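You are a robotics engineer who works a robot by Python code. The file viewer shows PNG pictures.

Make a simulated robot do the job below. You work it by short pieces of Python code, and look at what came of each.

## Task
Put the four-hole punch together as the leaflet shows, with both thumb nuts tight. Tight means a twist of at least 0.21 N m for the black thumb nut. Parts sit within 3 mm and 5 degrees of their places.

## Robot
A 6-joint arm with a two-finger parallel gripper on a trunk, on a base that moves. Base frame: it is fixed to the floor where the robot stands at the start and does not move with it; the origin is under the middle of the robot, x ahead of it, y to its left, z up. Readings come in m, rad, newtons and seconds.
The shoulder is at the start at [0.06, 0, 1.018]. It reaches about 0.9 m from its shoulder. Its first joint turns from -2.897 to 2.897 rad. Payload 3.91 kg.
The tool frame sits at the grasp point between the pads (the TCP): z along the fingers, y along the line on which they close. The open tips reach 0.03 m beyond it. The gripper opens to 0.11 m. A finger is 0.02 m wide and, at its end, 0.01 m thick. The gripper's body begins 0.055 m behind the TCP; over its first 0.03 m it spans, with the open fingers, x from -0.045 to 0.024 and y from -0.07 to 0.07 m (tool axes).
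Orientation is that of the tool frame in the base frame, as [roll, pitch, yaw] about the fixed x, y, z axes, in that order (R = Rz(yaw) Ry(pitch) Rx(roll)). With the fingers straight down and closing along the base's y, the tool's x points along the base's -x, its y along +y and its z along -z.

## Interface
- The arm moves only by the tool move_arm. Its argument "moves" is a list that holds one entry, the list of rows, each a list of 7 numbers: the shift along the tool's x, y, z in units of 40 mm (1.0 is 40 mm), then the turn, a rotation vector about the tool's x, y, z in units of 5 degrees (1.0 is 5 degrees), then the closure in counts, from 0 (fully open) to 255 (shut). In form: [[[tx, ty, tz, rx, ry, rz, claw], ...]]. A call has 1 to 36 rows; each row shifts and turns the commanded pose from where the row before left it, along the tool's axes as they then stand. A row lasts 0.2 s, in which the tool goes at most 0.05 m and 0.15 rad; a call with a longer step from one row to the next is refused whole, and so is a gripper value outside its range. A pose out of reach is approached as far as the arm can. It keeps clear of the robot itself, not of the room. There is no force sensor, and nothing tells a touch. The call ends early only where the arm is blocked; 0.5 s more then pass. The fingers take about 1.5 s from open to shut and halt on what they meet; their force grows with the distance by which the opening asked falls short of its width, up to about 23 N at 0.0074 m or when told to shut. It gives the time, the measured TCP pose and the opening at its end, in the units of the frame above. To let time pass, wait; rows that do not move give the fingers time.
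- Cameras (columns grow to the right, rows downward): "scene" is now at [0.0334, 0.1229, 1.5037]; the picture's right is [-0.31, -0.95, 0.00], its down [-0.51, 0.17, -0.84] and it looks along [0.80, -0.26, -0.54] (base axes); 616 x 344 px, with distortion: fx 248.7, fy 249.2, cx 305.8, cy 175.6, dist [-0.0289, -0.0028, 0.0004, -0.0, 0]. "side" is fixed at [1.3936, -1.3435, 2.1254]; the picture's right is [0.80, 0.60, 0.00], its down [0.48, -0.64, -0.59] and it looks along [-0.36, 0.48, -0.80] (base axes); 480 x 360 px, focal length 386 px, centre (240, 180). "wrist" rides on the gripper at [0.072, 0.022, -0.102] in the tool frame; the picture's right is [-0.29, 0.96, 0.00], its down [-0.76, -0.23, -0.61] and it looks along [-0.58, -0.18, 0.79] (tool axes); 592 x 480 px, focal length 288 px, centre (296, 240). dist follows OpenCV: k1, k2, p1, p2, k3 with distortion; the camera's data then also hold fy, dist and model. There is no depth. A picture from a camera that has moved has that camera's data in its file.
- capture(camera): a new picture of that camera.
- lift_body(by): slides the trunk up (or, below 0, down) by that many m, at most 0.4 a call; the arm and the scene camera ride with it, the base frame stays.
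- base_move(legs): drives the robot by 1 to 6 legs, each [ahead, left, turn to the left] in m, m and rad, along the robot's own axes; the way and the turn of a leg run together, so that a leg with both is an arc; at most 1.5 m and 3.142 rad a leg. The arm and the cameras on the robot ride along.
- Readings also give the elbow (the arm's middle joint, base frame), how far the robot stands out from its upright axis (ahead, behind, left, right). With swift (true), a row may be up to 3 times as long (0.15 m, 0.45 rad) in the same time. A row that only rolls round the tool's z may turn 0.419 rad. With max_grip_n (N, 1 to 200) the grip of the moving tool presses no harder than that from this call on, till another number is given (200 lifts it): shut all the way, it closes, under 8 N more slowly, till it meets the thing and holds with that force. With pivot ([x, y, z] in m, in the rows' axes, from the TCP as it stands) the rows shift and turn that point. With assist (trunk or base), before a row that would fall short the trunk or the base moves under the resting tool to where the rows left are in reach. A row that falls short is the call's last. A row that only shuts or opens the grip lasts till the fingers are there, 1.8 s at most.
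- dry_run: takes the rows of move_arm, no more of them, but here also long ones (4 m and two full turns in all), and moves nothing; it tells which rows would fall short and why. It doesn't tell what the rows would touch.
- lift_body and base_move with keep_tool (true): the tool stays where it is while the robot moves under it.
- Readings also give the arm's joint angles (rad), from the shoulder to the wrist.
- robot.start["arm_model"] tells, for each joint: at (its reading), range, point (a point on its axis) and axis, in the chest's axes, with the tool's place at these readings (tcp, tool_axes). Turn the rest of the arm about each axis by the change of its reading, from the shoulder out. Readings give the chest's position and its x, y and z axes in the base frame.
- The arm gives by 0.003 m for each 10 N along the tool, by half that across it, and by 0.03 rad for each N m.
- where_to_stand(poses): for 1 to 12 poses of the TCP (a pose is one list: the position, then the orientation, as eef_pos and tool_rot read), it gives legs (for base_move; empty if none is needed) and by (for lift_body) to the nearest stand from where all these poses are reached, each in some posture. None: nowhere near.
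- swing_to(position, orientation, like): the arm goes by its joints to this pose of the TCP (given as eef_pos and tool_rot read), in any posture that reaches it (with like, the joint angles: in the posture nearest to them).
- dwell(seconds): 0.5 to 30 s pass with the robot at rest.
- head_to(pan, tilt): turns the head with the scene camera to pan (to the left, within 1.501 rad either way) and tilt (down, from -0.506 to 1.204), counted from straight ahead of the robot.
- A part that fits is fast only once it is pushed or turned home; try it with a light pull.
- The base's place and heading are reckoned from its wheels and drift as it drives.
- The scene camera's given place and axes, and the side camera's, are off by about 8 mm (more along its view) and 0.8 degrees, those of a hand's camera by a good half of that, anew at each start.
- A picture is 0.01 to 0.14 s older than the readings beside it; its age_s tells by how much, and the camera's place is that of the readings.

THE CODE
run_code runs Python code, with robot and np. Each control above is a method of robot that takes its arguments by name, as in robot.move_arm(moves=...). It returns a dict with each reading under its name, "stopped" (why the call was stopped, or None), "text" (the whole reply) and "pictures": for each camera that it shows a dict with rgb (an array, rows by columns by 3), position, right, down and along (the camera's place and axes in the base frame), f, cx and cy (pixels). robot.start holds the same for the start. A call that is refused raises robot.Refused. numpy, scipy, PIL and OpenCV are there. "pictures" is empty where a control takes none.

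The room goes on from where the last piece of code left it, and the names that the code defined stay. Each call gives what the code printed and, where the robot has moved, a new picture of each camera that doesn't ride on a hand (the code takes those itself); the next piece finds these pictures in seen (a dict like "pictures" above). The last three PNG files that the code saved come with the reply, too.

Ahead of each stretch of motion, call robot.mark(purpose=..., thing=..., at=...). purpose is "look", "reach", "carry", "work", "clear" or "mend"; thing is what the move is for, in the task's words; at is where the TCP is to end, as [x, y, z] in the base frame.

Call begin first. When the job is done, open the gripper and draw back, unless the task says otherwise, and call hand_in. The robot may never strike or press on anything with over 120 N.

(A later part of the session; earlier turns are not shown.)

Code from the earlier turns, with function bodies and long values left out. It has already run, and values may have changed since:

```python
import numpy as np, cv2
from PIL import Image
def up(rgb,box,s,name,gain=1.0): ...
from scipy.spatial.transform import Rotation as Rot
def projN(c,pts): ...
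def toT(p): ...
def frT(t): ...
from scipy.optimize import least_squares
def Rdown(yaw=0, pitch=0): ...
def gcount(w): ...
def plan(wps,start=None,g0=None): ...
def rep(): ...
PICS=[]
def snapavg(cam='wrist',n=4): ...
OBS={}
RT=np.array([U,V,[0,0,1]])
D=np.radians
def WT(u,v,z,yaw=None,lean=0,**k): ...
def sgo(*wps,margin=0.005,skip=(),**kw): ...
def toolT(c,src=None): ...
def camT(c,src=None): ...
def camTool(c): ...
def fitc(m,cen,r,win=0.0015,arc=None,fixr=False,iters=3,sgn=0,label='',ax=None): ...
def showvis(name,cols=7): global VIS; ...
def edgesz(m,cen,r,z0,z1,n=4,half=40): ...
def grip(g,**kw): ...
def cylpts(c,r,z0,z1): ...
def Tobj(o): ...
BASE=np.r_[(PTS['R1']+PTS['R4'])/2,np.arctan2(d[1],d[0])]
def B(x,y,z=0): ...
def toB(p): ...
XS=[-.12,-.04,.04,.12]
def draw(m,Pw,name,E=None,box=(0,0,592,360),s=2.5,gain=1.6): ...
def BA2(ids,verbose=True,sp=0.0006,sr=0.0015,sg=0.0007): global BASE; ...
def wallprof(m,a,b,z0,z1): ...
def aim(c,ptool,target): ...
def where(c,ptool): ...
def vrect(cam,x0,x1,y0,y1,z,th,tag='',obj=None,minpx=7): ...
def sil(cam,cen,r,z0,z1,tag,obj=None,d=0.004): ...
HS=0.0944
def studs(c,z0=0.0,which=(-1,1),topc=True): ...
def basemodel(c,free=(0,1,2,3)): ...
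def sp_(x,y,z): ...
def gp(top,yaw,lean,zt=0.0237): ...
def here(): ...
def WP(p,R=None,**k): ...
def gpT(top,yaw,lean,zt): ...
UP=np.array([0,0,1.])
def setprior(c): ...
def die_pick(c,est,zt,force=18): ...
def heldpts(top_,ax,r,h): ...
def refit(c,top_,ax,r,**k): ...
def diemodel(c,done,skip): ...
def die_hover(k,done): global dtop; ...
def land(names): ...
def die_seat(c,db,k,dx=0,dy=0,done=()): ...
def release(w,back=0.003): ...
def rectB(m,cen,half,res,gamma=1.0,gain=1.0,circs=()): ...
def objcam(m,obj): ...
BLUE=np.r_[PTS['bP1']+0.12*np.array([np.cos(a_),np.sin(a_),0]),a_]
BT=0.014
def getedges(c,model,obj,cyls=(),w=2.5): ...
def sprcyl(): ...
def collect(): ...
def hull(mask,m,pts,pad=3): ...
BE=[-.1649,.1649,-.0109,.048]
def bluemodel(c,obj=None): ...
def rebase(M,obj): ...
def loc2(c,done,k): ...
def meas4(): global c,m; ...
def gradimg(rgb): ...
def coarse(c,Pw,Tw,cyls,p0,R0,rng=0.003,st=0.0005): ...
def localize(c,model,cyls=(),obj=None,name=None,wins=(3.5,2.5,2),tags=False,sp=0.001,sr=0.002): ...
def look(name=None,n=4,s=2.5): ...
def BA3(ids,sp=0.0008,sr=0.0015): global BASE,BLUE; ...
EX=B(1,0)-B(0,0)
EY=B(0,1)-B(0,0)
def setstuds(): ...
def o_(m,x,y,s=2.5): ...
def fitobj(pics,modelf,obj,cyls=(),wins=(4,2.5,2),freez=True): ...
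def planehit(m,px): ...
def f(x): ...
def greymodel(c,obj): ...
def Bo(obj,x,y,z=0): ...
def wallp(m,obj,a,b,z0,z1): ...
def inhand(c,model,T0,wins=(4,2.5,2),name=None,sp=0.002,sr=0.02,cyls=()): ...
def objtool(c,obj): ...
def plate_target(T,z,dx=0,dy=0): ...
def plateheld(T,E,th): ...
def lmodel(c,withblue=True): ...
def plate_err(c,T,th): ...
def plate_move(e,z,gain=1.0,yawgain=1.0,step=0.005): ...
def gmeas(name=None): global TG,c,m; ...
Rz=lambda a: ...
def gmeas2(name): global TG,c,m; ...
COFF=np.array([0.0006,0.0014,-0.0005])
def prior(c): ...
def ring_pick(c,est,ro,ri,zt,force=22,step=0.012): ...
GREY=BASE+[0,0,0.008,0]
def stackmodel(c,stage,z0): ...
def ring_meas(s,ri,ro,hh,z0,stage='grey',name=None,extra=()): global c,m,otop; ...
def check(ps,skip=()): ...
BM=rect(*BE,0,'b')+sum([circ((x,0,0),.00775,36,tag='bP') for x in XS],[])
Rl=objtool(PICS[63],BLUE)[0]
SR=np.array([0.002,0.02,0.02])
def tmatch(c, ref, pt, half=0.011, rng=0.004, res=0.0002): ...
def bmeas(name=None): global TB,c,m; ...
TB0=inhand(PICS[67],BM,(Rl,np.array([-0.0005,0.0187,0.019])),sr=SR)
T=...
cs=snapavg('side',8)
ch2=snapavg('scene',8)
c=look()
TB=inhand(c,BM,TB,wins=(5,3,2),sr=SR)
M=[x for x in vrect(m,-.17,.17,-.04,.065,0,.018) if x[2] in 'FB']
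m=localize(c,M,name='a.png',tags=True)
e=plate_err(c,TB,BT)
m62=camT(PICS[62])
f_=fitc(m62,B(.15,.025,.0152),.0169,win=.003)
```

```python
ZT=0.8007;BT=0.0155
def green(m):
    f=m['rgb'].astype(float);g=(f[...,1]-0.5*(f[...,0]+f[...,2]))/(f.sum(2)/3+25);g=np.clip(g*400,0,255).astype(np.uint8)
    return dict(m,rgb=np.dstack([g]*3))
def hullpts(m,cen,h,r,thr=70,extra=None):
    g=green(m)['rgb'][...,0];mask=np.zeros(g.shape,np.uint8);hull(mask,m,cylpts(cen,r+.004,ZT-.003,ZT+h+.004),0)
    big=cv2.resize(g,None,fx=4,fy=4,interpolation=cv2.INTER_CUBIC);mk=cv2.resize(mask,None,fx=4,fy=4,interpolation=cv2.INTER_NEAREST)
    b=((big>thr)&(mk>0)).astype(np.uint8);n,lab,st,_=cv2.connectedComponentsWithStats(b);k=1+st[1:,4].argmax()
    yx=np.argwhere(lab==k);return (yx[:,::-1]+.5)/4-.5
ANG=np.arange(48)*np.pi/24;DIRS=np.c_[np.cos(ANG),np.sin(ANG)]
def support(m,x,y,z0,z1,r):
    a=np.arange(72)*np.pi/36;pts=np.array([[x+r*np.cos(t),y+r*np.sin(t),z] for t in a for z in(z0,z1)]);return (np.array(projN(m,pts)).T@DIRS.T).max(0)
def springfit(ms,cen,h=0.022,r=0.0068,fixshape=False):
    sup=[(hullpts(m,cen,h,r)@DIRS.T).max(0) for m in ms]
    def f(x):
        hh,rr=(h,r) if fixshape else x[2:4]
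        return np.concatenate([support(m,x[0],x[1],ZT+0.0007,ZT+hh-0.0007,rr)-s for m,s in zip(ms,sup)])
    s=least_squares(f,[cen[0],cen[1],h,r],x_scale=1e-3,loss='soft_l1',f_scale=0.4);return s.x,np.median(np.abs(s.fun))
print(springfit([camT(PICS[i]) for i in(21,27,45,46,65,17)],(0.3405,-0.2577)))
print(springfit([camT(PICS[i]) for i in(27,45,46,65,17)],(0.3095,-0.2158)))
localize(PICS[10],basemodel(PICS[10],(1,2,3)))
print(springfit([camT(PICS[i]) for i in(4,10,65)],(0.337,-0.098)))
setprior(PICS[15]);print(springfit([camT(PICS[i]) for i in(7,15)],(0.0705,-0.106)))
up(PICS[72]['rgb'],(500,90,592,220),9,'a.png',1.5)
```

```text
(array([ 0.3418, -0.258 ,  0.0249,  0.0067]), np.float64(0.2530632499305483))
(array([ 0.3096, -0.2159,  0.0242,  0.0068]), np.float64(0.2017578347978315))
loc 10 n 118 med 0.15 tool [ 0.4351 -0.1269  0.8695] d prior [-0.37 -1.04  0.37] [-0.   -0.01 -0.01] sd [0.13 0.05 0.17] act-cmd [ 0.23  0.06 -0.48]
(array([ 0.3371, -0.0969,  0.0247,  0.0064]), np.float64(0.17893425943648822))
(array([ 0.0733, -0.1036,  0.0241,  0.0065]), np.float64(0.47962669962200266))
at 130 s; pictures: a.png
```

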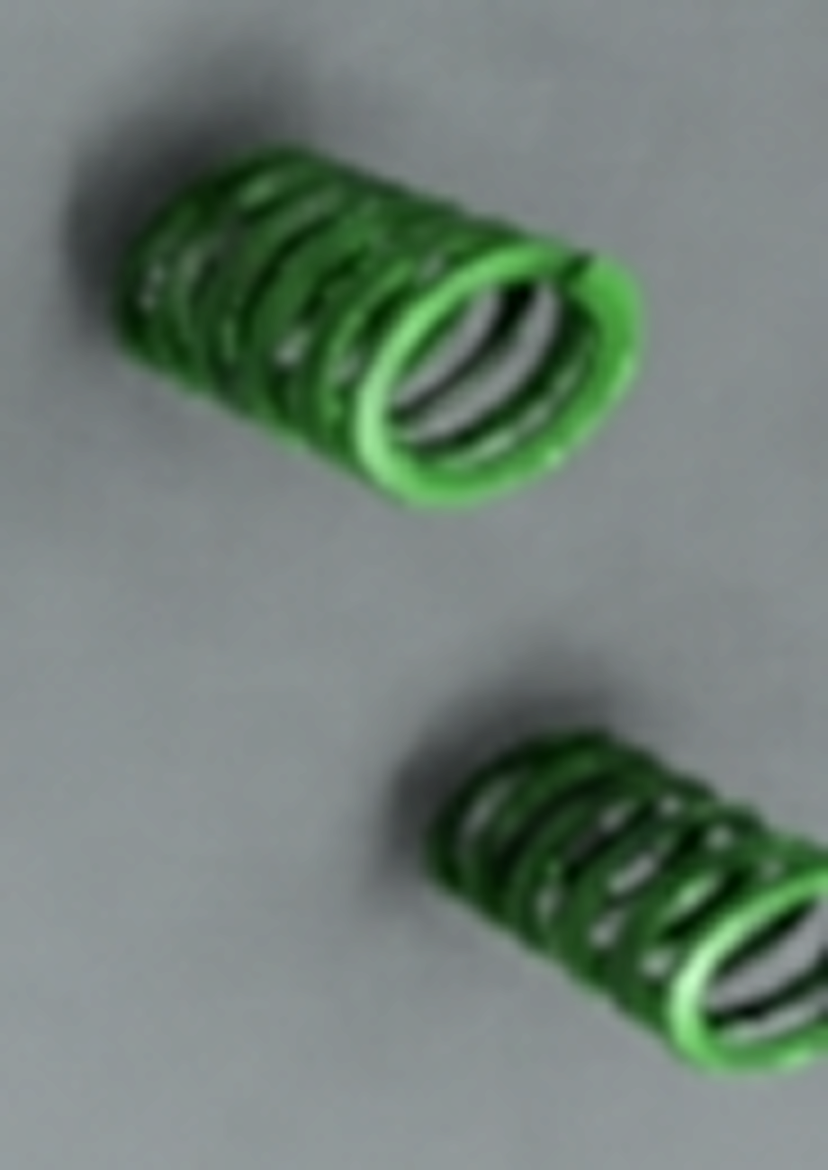

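```python
import inspect
for c_ in PICS:
    try:
        p,R=toolT(c_);print(c_['id'],c_.get('cam',''),p.round(3),round(np.degrees(np.arctan2(-R[1,0],-R[0,0]))),round(np.degrees(np.arccos(-R[2,2]))), end=' | ')
    except Exception as e: print(c_.get('id'),'x',end=' | ')
print();print(here(),COFF,BASE,GREY,BLUE)
c=look('a.png')
sc=snapavg('scene',4);up(sc['rgb'],(100,60,560,344),3,'b.png',1.2)
```

```text
0 wrist [-0.032 -0.402  1.064] 0 41 | 1 wrist [-0.032 -0.402  1.064] 0 41 | 2 side [-0.032 -0.402  1.064] 0 41 | 3 scene [-0.032 -0.402  1.064] 0 41 | 4 wrist [ 0.271 -0.298  1.16 ] 0 0 | 5 scene [ 0.27  -0.299  1.16 ] 0 0 | 6 wrist [ 0.392 -0.24   1.001] -10 0 | 7 wrist [ 0.3   -0.029  0.92 ] -95 0 | 8 wrist [ 0.299 -0.027  0.834] -95 0 | 9 wrist [ 0.299 -0.027  0.834] -95 0 | 10 wrist [ 0.435 -0.127  0.87 ] -130 0 | 11 wrist [ 0.434 -0.126  0.856] -130 0 | 12 wrist [ 0.434 -0.127  0.851] -130 0 | 13 wrist [ 0.434 -0.126  0.85 ] -130 0 | 14 wrist [ 0.436 -0.127  0.851] -130 0 | 15 wrist [ 0.204 -0.122  0.862] -90 12 | 16 wrist [ 0.208 -0.121  0.835] -90 12 | 17 wrist [ 0.444 -0.201  0.856] -90 12 | 18 wrist [ 0.446 -0.201  0.852] -90 12 | 19 wrist [ 0.5   -0.443  0.862] -90 0 | 20 wrist [ 0.501 -0.444  0.837] -90 0 | 21 wrist [ 0.457 -0.285  0.859] -90 0 | 22 wrist [ 0.457 -0.284  0.854] -90 0 | 23 wrist [ 0.456 -0.285  0.852] -90 0 | 24 wrist [ 0.456 -0.284  0.852] -90 0 | 25 wrist [ 0.457 -0.284  0.852] -90 0 | 26 wrist [ 0.456 -0.284  0.851] -90 0 | 27 wrist [ 0.386 -0.248  0.925] -25 4 | 28 wrist [ 0.25  -0.227  0.861] 0 8 | 29 wrist [ 0.247 -0.227  0.834] 0 8 | 30 wrist [ 0.466 -0.361  0.858] 110 8 | 31 wrist [ 0.466 -0.363  0.853] 110 8 | 32 wrist [ 0.466 -0.363  0.853] 110 8 | 33 wrist [ 0.467 -0.361  0.853] 110 8 | 34 wrist [ 0.467 -0.362  0.854] 110 8 | 35 wrist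 [ 0.466 -0.361  0.851] 110 8 | 36 wrist [ 0.466 -0.362  0.852] 110 8 | 37 wrist [ 0.467 -0.361  0.852] 110 8 | 38 wrist [ 0.466 -0.361  0.852] 110 8 | 39 wrist [ 0.466 -0.358  0.851] 110 8 | 40 side [ 0.467 -0.359  0.851] 110 8 | 41 wrist [ 0.489 -0.637  0.929] 91 0 | 42 wrist [ 0.487 -0.64   0.847] 91 0 | 43 wrist [ 0.487 -0.64   0.845] 91 0 | 44 wrist [ 0.488 -0.638  0.86 ] 91 0 | 45 wrist [ 0.466 -0.244  0.957] 97 0 | 46 wrist [ 0.465 -0.243  0.947] 97 0 | 47 wrist [ 0.465 -0.244  0.94 ] 97 0 | 48 side [ 0.464 -0.244  0.94 ] 97 0 | 49 wrist [ 0.466 -0.244  0.862] 97 0 | 50 wrist [ 0.467 -0.244  0.86 ] 97 0 | 51 wrist [ 0.466 -0.243  0.851] 98 0 | 52 wrist [ 0.191 -0.047  0.863] 0 0 | 53 wrist [ 0.19  -0.047  0.834] 0 0 | 54 wrist [ 0.456 -0.093  0.952] 0 0 | 55 wrist [ 0.456 -0.093  0.941] 0 0 | 56 wrist [ 0.455 -0.092  0.863] 0 0 | 57 wrist [ 0.135 -0.055  0.864] 0 0 | 58 wrist [ 0.134 -0.054  0.833] 0 0 | 59 wrist [ 0.495 -0.392  0.951] 0 0 | 60 wrist [ 0.495 -0.39   0.941] 0 0 | 61 wrist [ 0.497 -0.39   0.861] 0 0 | 62 wrist [ 0.286 -0.424  0.89 ] 89 0 | 63 wrist [ 0.285 -0.425  0.835] 89 0 | 64 wrist [ 0.286 -0.424  0.849] 89 0 | 65 wrist [ 0.471 -0.241  0.957] 97 0 | 66 wrist [ 0.47  -0.244  0.951] 98 0 | 67 wrist [ 0.471 -0.244  0.942] 98 0 | 68 wrist [ 0.469 -0.244  0.866] 98 0 | 69 side [ 0.468 -0.244  0.866] 98 0 | 70 scene [ 0.468 -0.244  0.866] 98 0 | 71 wrist [ 0.47  -0.244  0.863] 98 0 | 72 wrist [ 0.47  -0.244  0.863] 98 0 | 
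[ 0.4686 -0.2446  0.8641] [ 0.0006  0.0014 -0.0005] [ 0.4512 -0.2448  0.8201 -1.4372] [ 0.4512 -0.2448  0.8281 -1.4372] [ 0.2671 -0.4237  0.8161 -1.5909]
pic 73
pic 74
at 130 s; pictures: a.png, b.png
```

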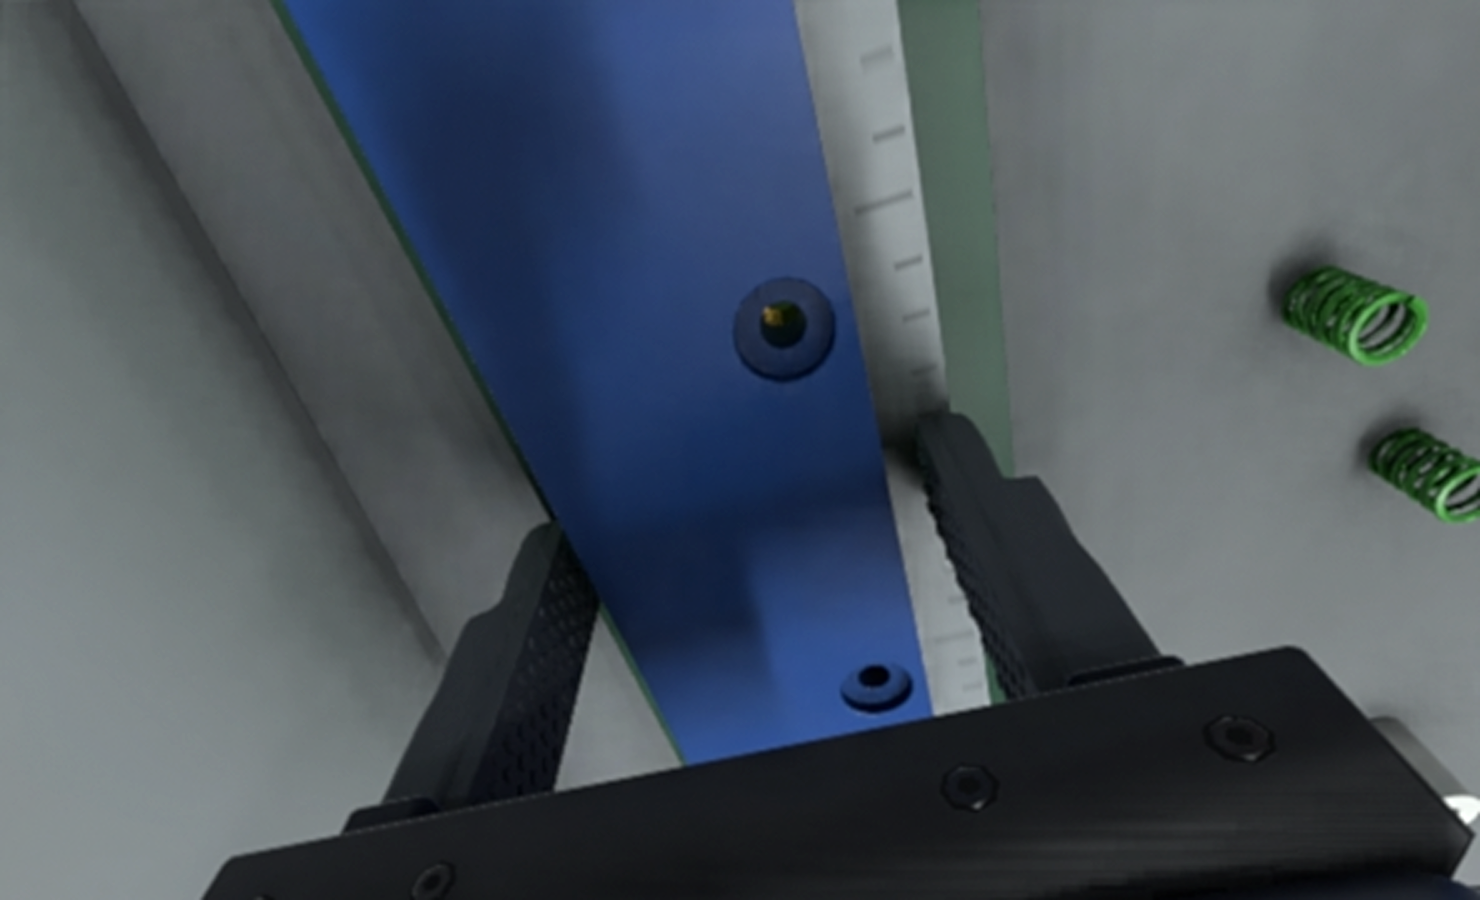

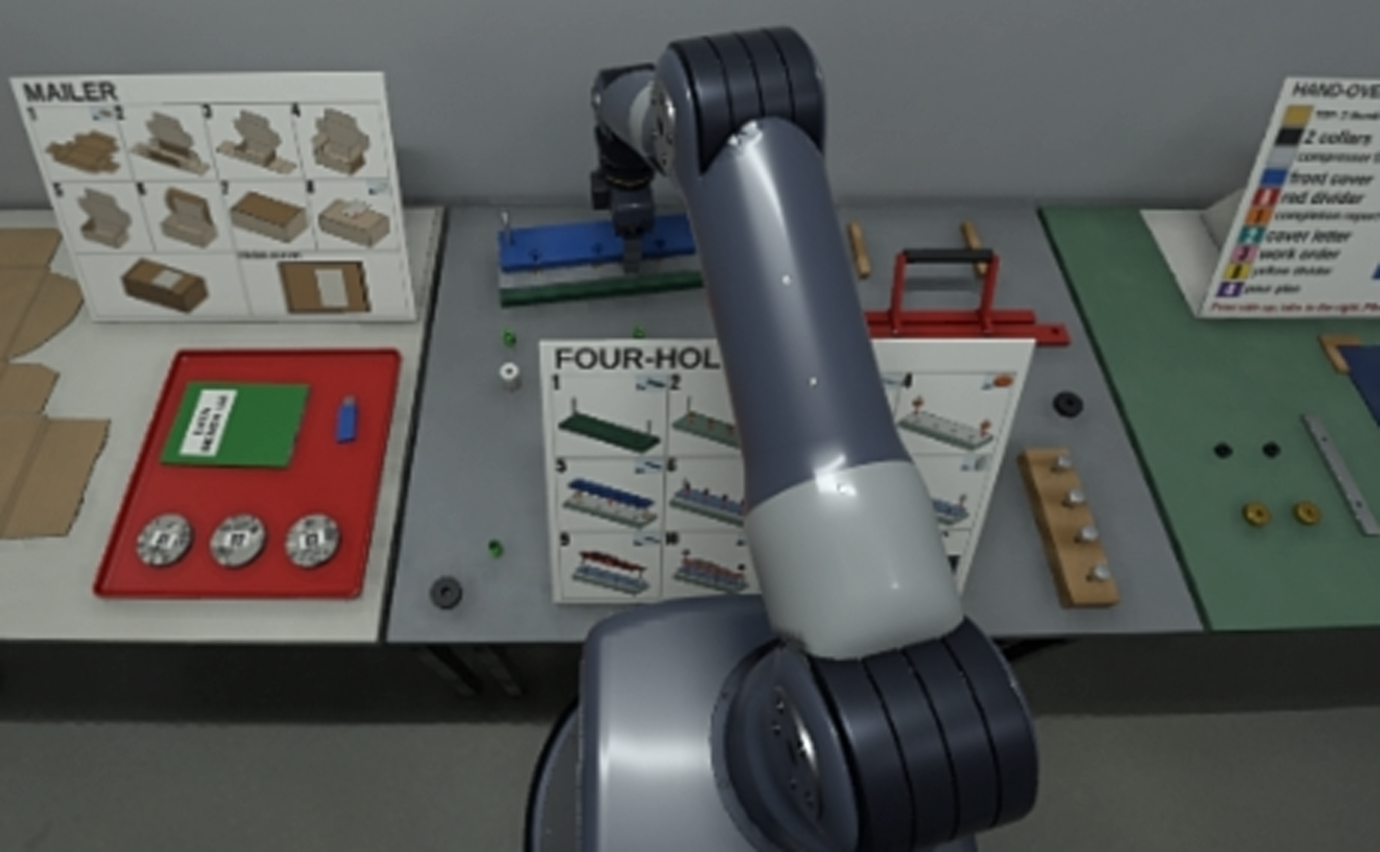

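```python
up(PICS[1]['rgb'],(0,0,592,480),2.6,'a.png',1.3)
print({k:(len(v),v.min(0),v.max(0)) for k,v in OBS.items()})
```

```text
{'leaf': (11432, array([ 0.02 , -0.587,  0.8  ]), array([ 0.216, -0.162,  1.069])), 'mailer': (3528, array([0.37 , 0.025, 0.8  ]), array([0.523, 0.3  , 1.069])), 'wall': (10032, array([ 0.585, -0.95 ,  0.8  ]), array([0.585, 0.098, 1.4  ])), 'stud': (256, array([ 0.4521, -0.3941,  0.8201]), array([ 0.5   , -0.0889,  0.9131])), 'handle': (528, array([ 0.4076, -0.705 ,  0.875 ]), array([ 0.4252, -0.576 ,  0.891 ]))}
at 130 s; pictures: a.png
```

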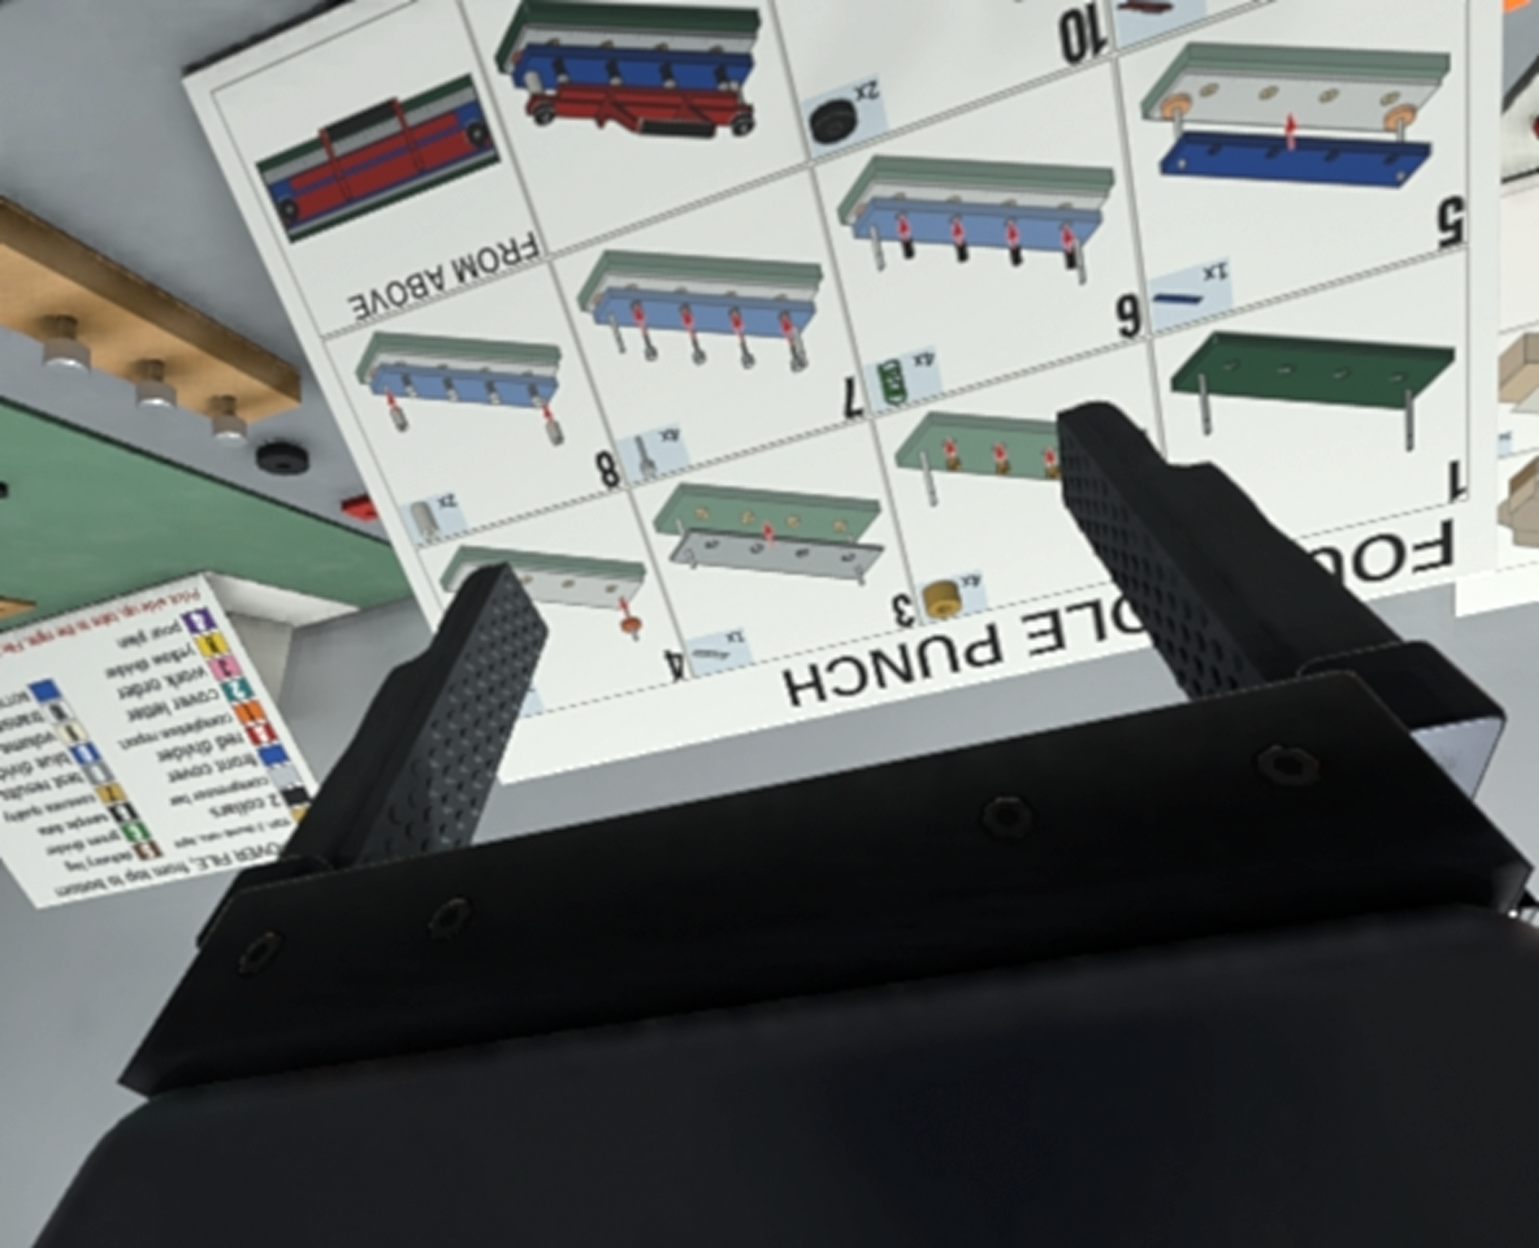

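```python
BLUE_OLD=BLUE.copy();BLUE=BASE+np.array([0,0,0.0312,0])
SP=[np.array([0.3418,-0.258]),np.array([0.3096,-0.2159]),np.array([0.3371,-0.0969]),np.array([0.0733,-0.1036])]
SH=0.0245;SRAD=0.0067;YB=np.degrees(BASE[3])+90;print(YB)
h=here()
wp=[WT(h[0],h[1],h[2]+0.045,r=0.015,step=0.03),WT(SP[0][0]+0.03,SP[0][1],0.905,YB+15,g=gcount(0.034),r=0.02),WT(*SP[0],0.872,YB)]
ps=plan(wp);check(ps)
print([np.round(toT(p[0]),3) for p in ps])
robot.mark(purpose='reach',thing='green spring',at=list(frT([*SP[0],0.841])))
sgo(*wp)
c=look('a.png')
```

```text
7.652853901713954
14 rows; ik 0.0 {} elbow 0.84 J6 0.69 J7 -1.48 0.13
[array([ 0.469, -0.245,  0.878]), array([ 0.465, -0.245,  0.905]), array([ 0.456, -0.246,  0.908]), array([ 0.446, -0.248,  0.908]), array([ 0.436, -0.249,  0.908]), array([ 0.426, -0.251,  0.907]), array([ 0.416, -0.252,  0.907]), array([ 0.406, -0.253,  0.906]), array([ 0.397, -0.255,  0.906]), array([ 0.387, -0.256,  0.905]), array([ 0.376, -0.257,  0.903]), array([ 0.364, -0.258,  0.896]), array([ 0.349, -0.258,  0.88 ]), array([ 0.342, -0.258,  0.872])]
14 rows; ik 0.0 {} elbow 0.84 J6 0.69 J7 -1.48 0.13
t 132.8 T [ 0.3415 -0.2561  0.8703] err mm [-0.3  1.9 -1.7] rot deg [-0.32 -0.05 -0.34] open 0.034 q [-0.265, 1.03, 0.0, 1.428, -0.007, 0.686, 0.147] chestz 1.1422
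pic 75
at 133 s; pictures: scene, side, a.png
```

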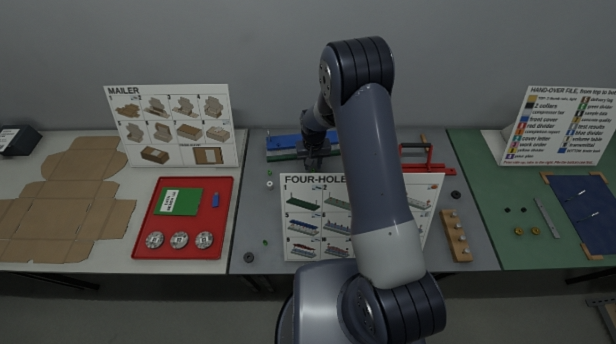

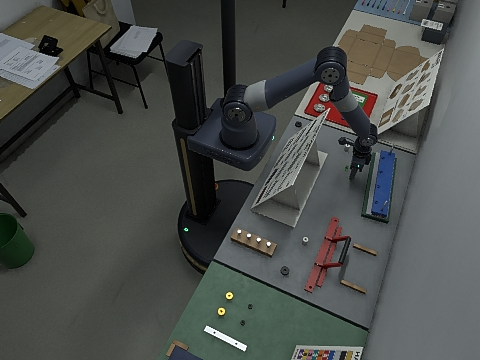

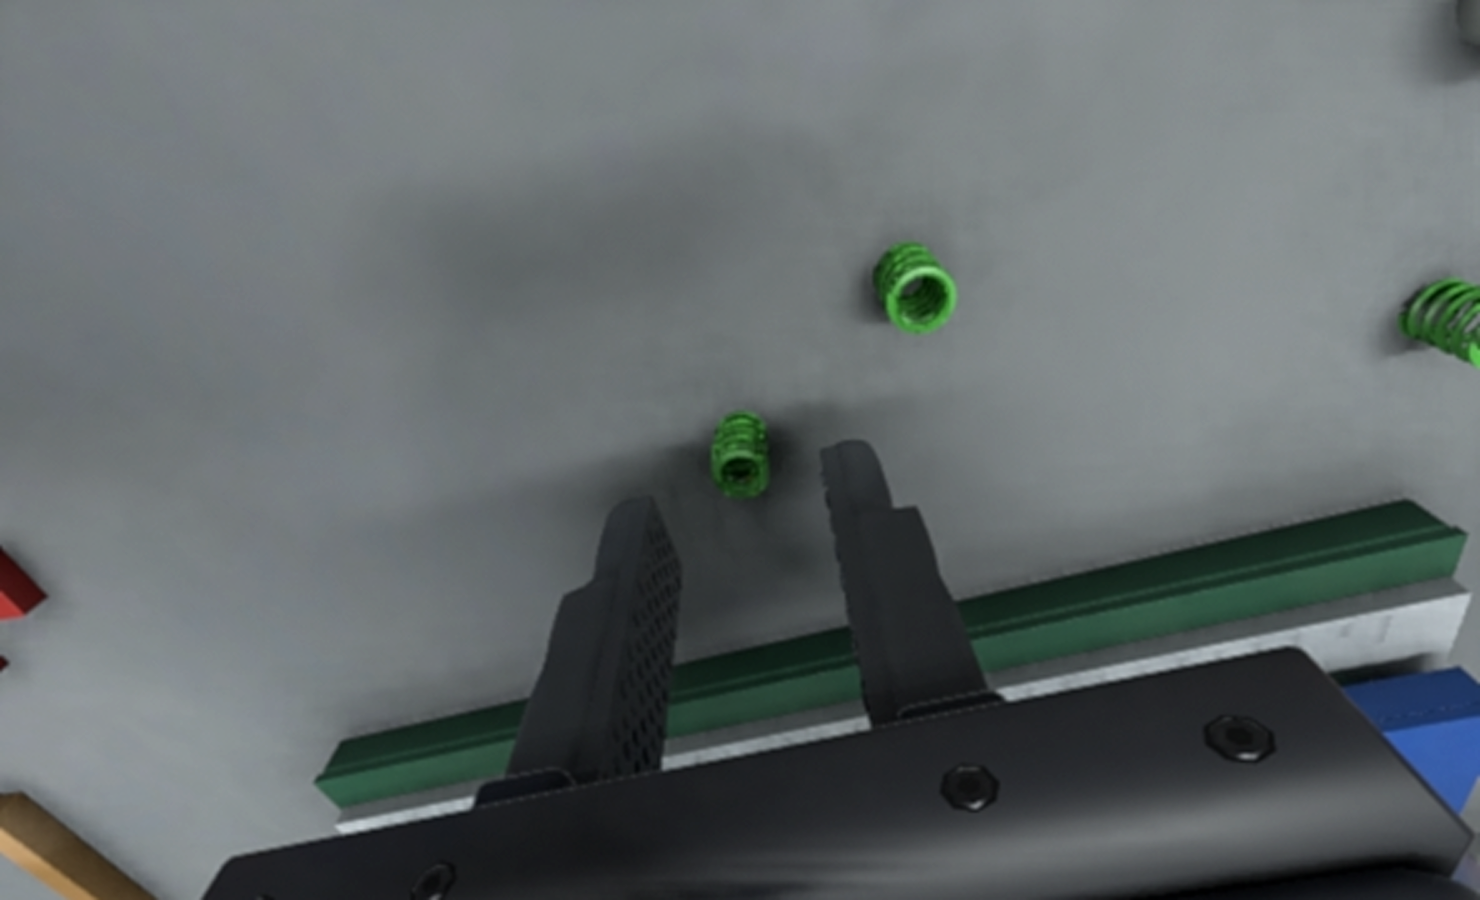

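```python
m=setprior(c);print(toolT(c)[0])
m73=setprior(PICS[73])
for k in (0,1):
    x,e=springfit([m],SP[k],SH,SRAD,True);print(k,x,e)
    x,e=springfit([m],SP[k],SH,SRAD,False);print(k,x,e)
    print(fitc(green(m),[*SP[k],ZT+SH],SRAD,win=.002,arc=(-100,100),fixr=True,label='o'))
    print(fitc(m,[*SP[k],ZT+SH],0.0048,win=.0012,label='i'))
print(springfit([m,m73],SP[0],SH,SRAD,False))
showvis('b.png')
up(c['rgb'],(270,80,400,210),8,'a.png',1.6)
```

```text
[ 0.3421 -0.2565  0.8711]
0 [ 0.3425 -0.258   0.0245  0.0067] 0.3882588822162667
0 [ 0.3434 -0.2581  0.021   0.0072] 0.16323523053705458
(array([ 0.3411, -0.2577,  0.8252]), 0.0067, array([296.1942, 188.4848]), 0.2830409212274948)
(array([ 0.3414, -0.258 ,  0.8252]), np.float64(0.004343492986109591), array([295.6748, 189.0192]), 0.11183419605224457)
1 [ 0.3103 -0.2161  0.0245  0.0067] 0.3545031992722194
1 [ 0.311  -0.2157  0.021   0.0071] 0.1338110487889992
(array([ 0.3092, -0.2166,  0.8252]), 0.0067, array([368.1919, 118.6994]), 0.08800728685814638)
(array([ 0.3097, -0.2166,  0.8252]), np.float64(0.00479213717333892), array([368.1417, 119.6747]), 0.09587229490746084)
(array([ 0.3421, -0.2581,  0.0249,  0.0066]), np.float64(0.3318358702216955))
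at 133 s; pictures: b.png, a.png
```

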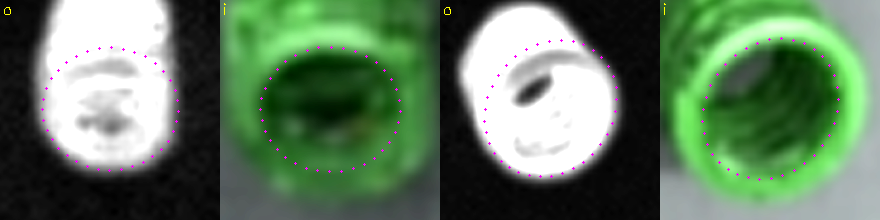

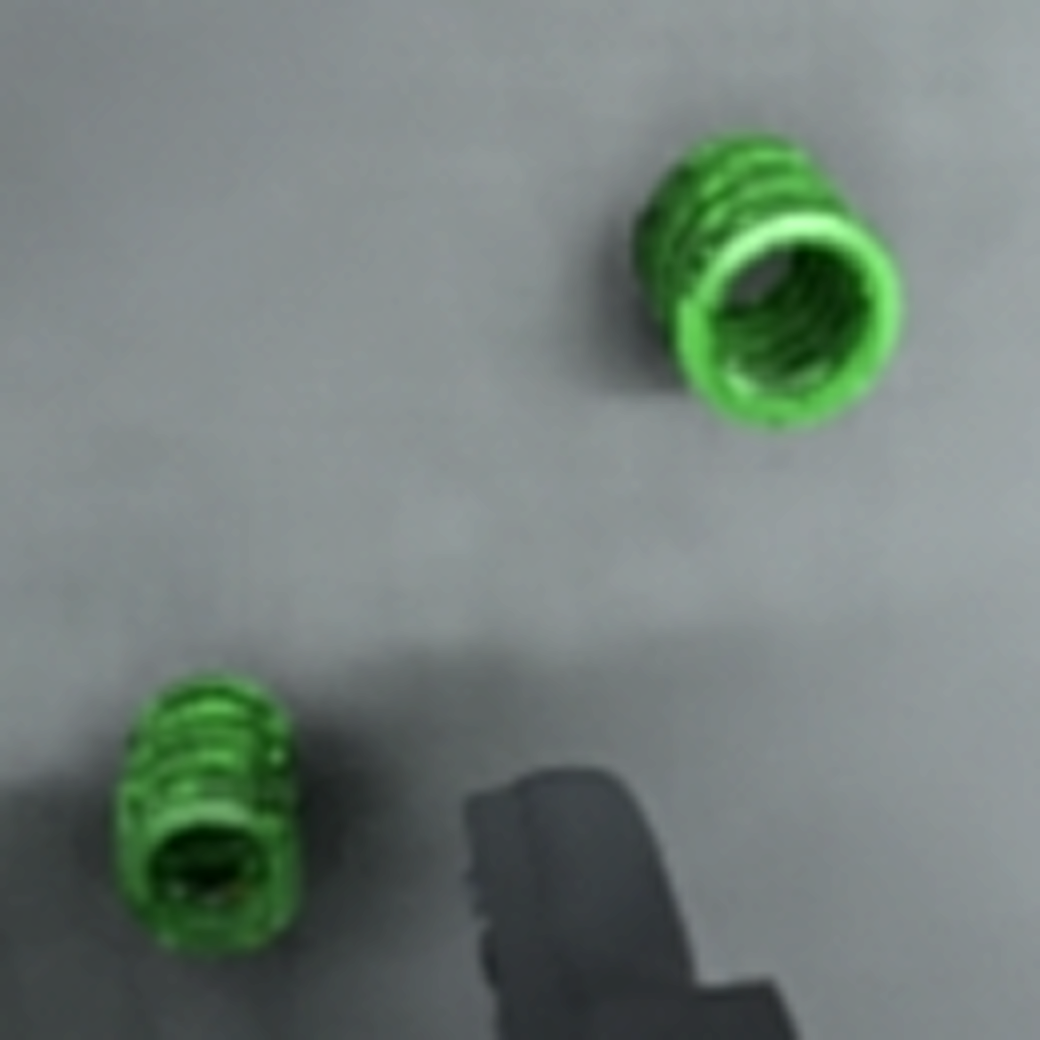

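```python
def spring_pick(c,xy):
    tg=aim(c,[0,0,0.030],[xy[0],xy[1],ZT+0.0095]);print('target',tg)
    sgo(WP(tg,step=0.012));grip(255,max_grip_n=10)
    return look('a.png')
c=spring_pick(c,[0.3424,-0.258])
up(c['rgb'],(240,140,370,260),8,'b.png',2.0)
```

```text
target [ 0.3421 -0.2593  0.8411]
4 rows; ik 0.0 {'leaf': ('cam', 0.047)} elbow 1.41 J6 0.63 J7 0.13 0.13
t 133.9 T [ 0.3426 -0.2575  0.84  ] err mm [ 0.5  1.9 -1.1] rot deg [-0.34  0.01 -0.17] open 0.034 q [-0.262, 1.101, 0.0, 1.405, -0.007, 0.639, 0.141] chestz 1.1422
t 136.0 T [ 0.3425 -0.2567  0.8401] err mm [ 0.5  2.6 -1. ] rot deg [-0.34  0.01 -0.17] open 0.0121 q [-0.264, 1.101, 0.0, 1.403, -0.005, 0.641, 0.141] chestz 1.1422
pic 76
at 136 s; pictures: scene, side, a.png, b.png
```

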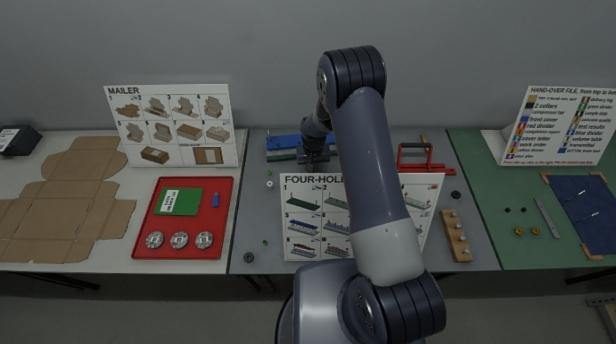

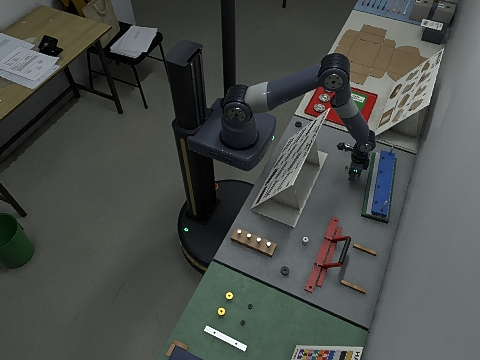

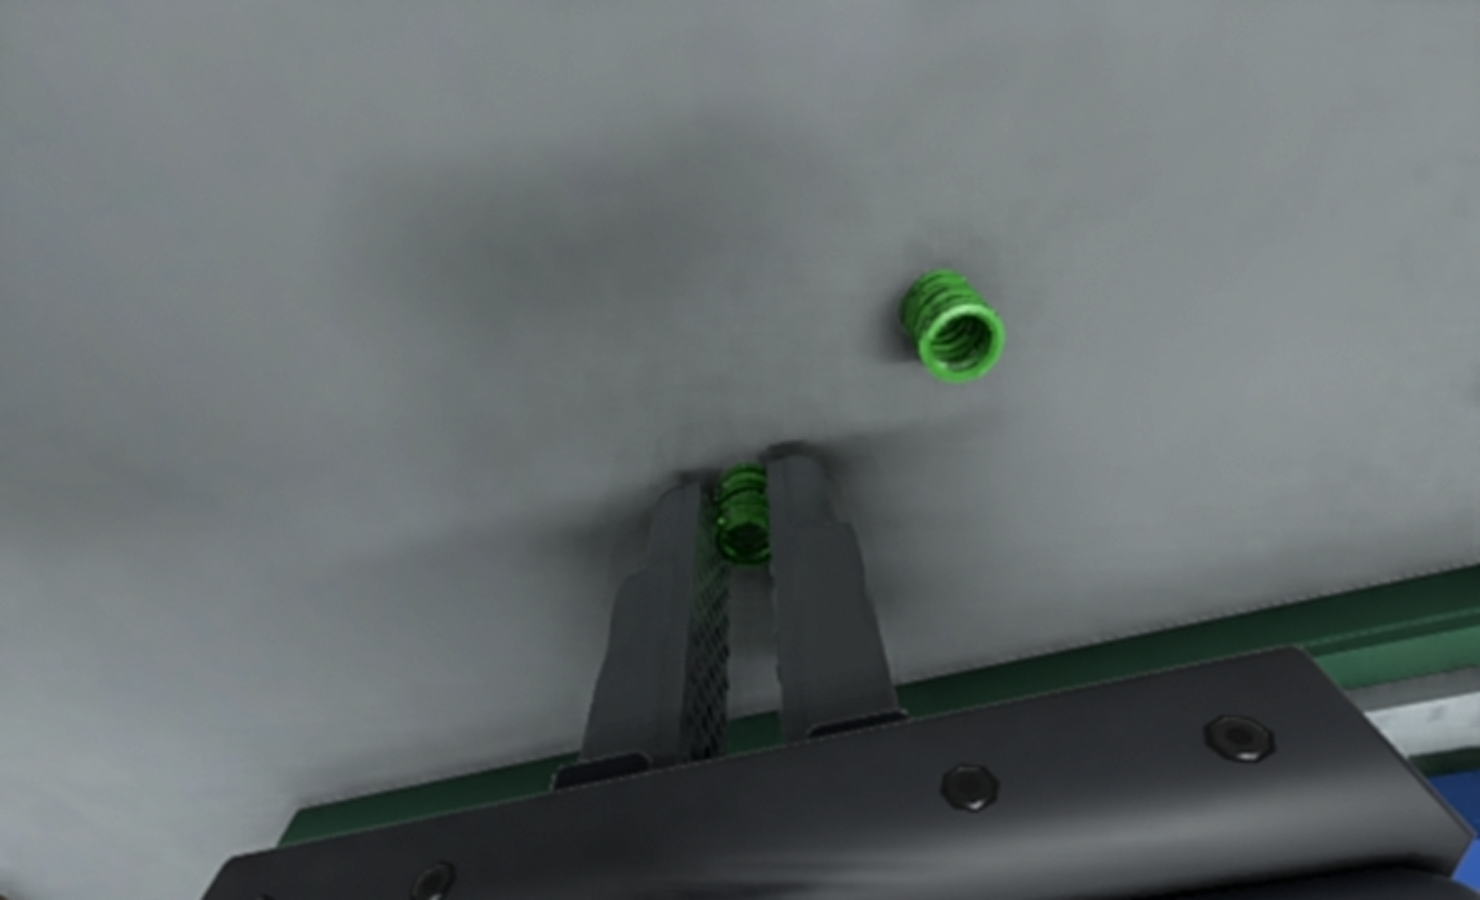

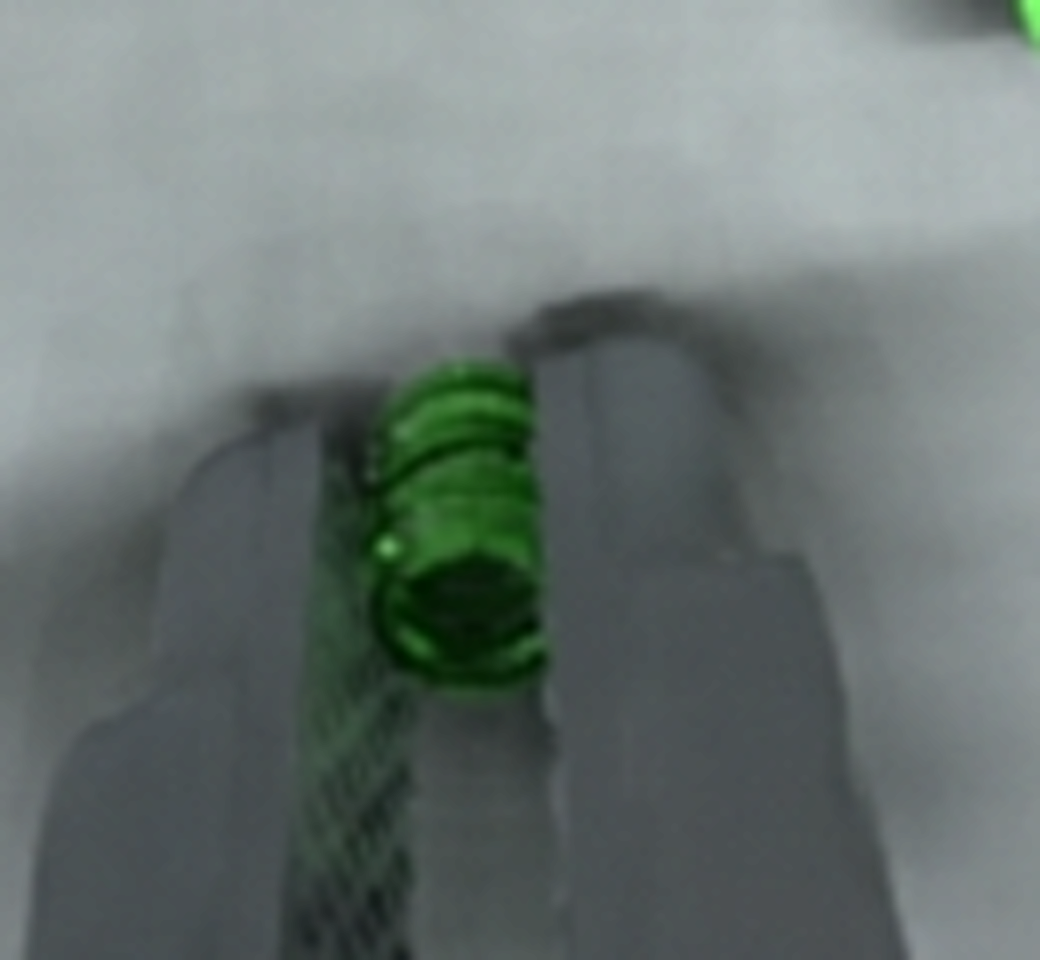

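```python
m=setprior(c);m75=camT(PICS[75])
print(springfit([m,m75,m73][:2],SP[1],SH,SRAD,False), springfit([m],SP[1],SH,SRAD,False))
print(DIRS.shape,DIRS[:3])
def spring_held(c,bot,ax,h=None,r=None,thr=60,name=None):
    # bot: guess of bottom centre in tool frame, ax: up axis in tool frame. returns separate x shifts of the bottom / top ends
    h=h or SH;r=r or SRAD;mt=camTool(c);g=green(mt)['rgb'][...,0];mask=np.zeros(g.shape,np.uint8)
    hull(mask,mt,heldpts(bot+ax*(h+.004),ax,r+.001,h+.008)[0],0)
    big=cv2.resize(g,None,fx=4,fy=4,interpolation=cv2.INTER_CUBIC);mk=cv2.resize(mask,None,fx=4,fy=4,interpolation=cv2.INTER_NEAREST)
    a=np.arange(72)*np.pi/36;e1=np.cross([0,1,0],-ax);e1/=np.linalg.norm(e1);e2=np.cross(-ax,e1)
    def ring(cn):return np.array(projN(mt,cn+r*(np.cos(a)[:,None]*e1+np.sin(a)[:,None]*e2))).T
    if name:
        im=np.clip(cv2.resize(np.ascontiguousarray(c['rgb'][160:250,260:340]),None,fx=10,fy=10,interpolation=cv2.INTER_CUBIC)*2.2,0,255).astype(np.uint8)
        im2=cv2.resize(np.ascontiguousarray(green(mt)['rgb'][160:250,260:340]),None,fx=10,fy=10,interpolation=cv2.INTER_CUBIC)
        for I in(im,im2):
          for cn in(bot+ax*.0007,bot+ax*(h-.0007)):
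            for x,y in ring(cn):cv2.circle(I,(int((x-260+.5)*10),int((y-160+.5)*10)),2,(255,0,255),-1)
        Image.fromarray(np.hstack([im,im2])).save(name)
p,R=toolT(c);sbot=R.T@(np.array([0.3424,-0.258,ZT])-p);sax=R.T@UP;print(p,sbot,sax);sbot[1]=0
spring_held(c,sbot,sax,name='b.png')
```

```text
(array([ 0.3106, -0.2157,  0.0211,  0.0071]), np.float64(0.43995621217106873)) (array([ 0.3101, -0.2158,  0.022 ,  0.0069]), np.float64(0.12623222488025476))
(48, 2) [[1.     0.    ]
 [0.9914 0.1305]
 [0.9659 0.2588]]
[ 0.343  -0.2572  0.8404] [ 0.0006 -0.0005  0.0397] [ 0.0027 -0.0048 -1.    ]
at 136 s; pictures: b.png
```

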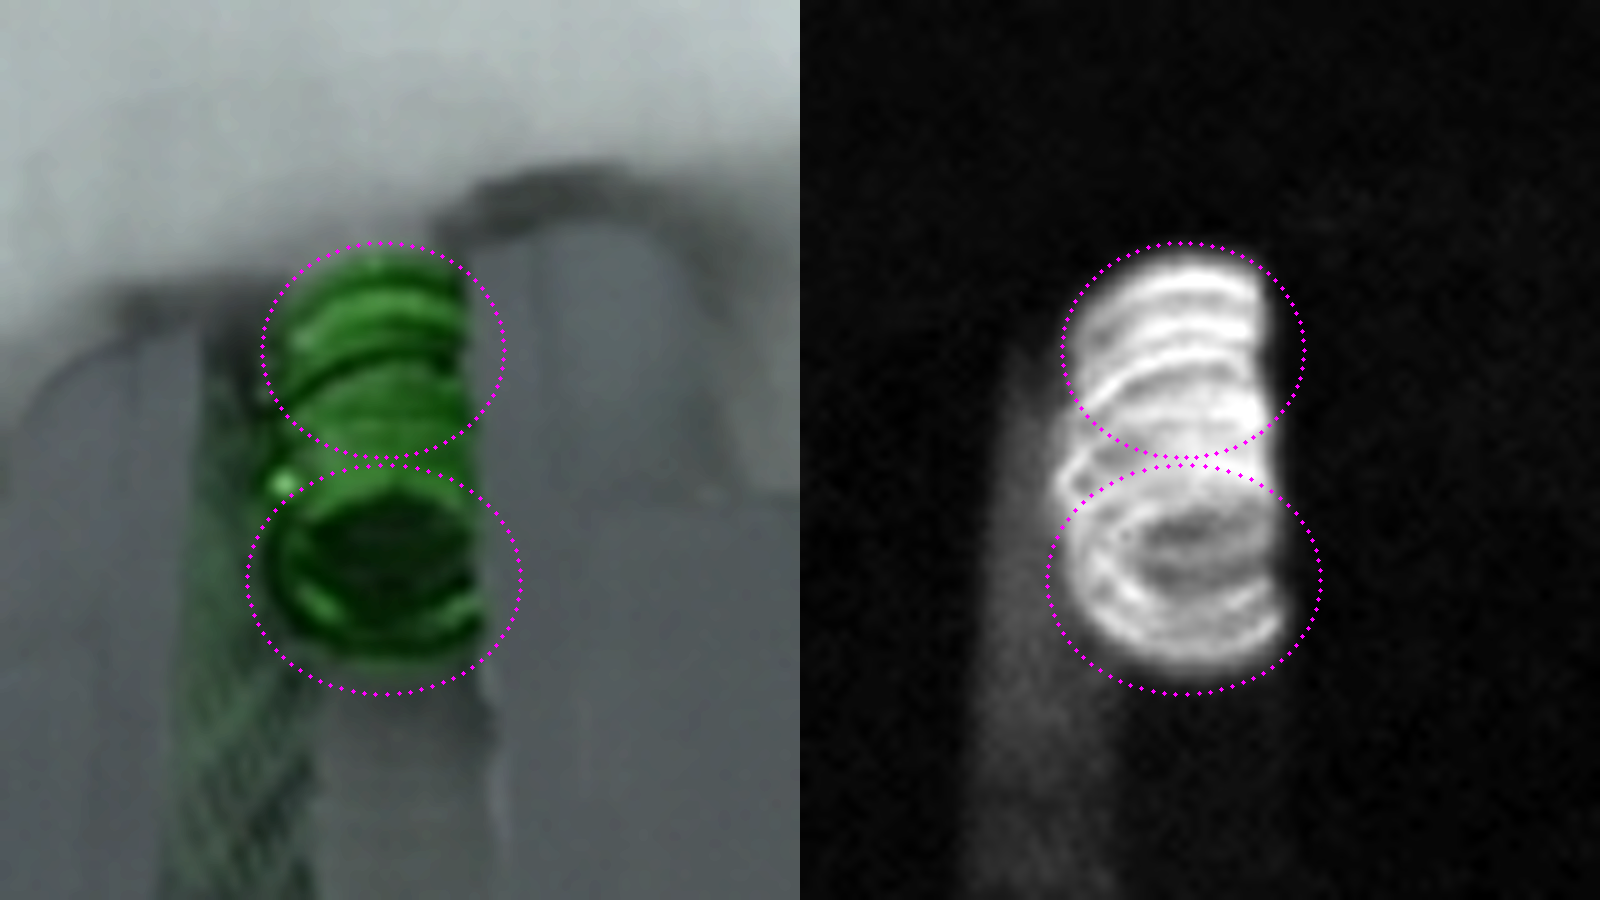

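```python
SH=0.0228;SRAD=0.0063;sbot=np.array([0.0004,0,0.0397])
RS=RT@Rdown(D(YB))
def spring_carry(k,via=(),hov=0.005):
    tgt=Bo(BLUE,XS[k],0,hov)-RS@sbot-COFF;h=here()
    robot.mark(purpose='carry',thing='green spring',at=list(frT(tgt-[0,0,hov+0.003])))
    sgo(WT(h[0],h[1],0.912,r=0.025,step=0.03),*via,WT(tgt[0],tgt[1],0.912,YB,r=0.015),WP(tgt,step=0.012))
def spring_meas(k,name='a.png',extra=()):
    global c,m
    c=look();c['held']=heldpts(sbot+sax*SH,sax,SRAD+.001,SH);c['ref']=prior(c)
    m=localize(c,bluemodel(c)+rebase2(studs(c,0.032),BASE,BLUE),list(extra),obj=BLUE,name=name,tags=True)
    Ro,to=Tobj(BLUE);e=Ro.T@(where(c,sbot)-to)-[XS[k],0,0];print('spring bottom vs counterbore',e*1e3);return e
def rebase2(M,src,dst):
    Ro,to=Tobj(src);Rb,tb=Tobj(dst);return [(Rb.T@(Ro@p+to-tb),Rb.T@Ro@t,g) for p,t,g in M]
spring_carry(3)
c=look();c['held']=heldpts(sbot+sax*SH,sax,SRAD+.001,SH);c['ref']=prior(c)
m=localize(c,bluemodel(c),obj=BLUE,name='a.png',tags=True)
Ro,to=Tobj(BLUE);print((Ro.T@(where(c,sbot)-to)-[XS[3],0,0])*1e3)
spring_held(c,sbot,sax,name='b.png')
```

```text
8 rows; ik 0.0 {'leaf': ('cam', 0.048), 'stud': ('f', 0.015)} elbow 0.95 J6 0.65 J7 -0.1 0.13
t 138.0 T [ 0.468  -0.3635  0.8971] err mm [1.  1.6 0.6] rot deg [-0.19 -0.07 -0.17] open 0.0121 q [-0.033, 1.185, 0.0, 0.946, -0.005, 1.012, -0.093] chestz 1.1422
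pic 77
loc 77 n 118 med 0.07 tool [ 0.4676 -0.3635  0.8968] d prior [-0.56  0.21 -0.18] [-0.   -0.02 -0.  ] sd [0.12 0.14 0.2 ] act-cmd [0.62 1.59 0.26]
{'bB': (34, 0.01), 'bF': (47, 0.04), 'bP': (30, -0.32), 'bR': (7, 0.0)}
[-0.0199  0.0233  5.7623]
at 138 s; pictures: scene, side, a.png, b.png
```

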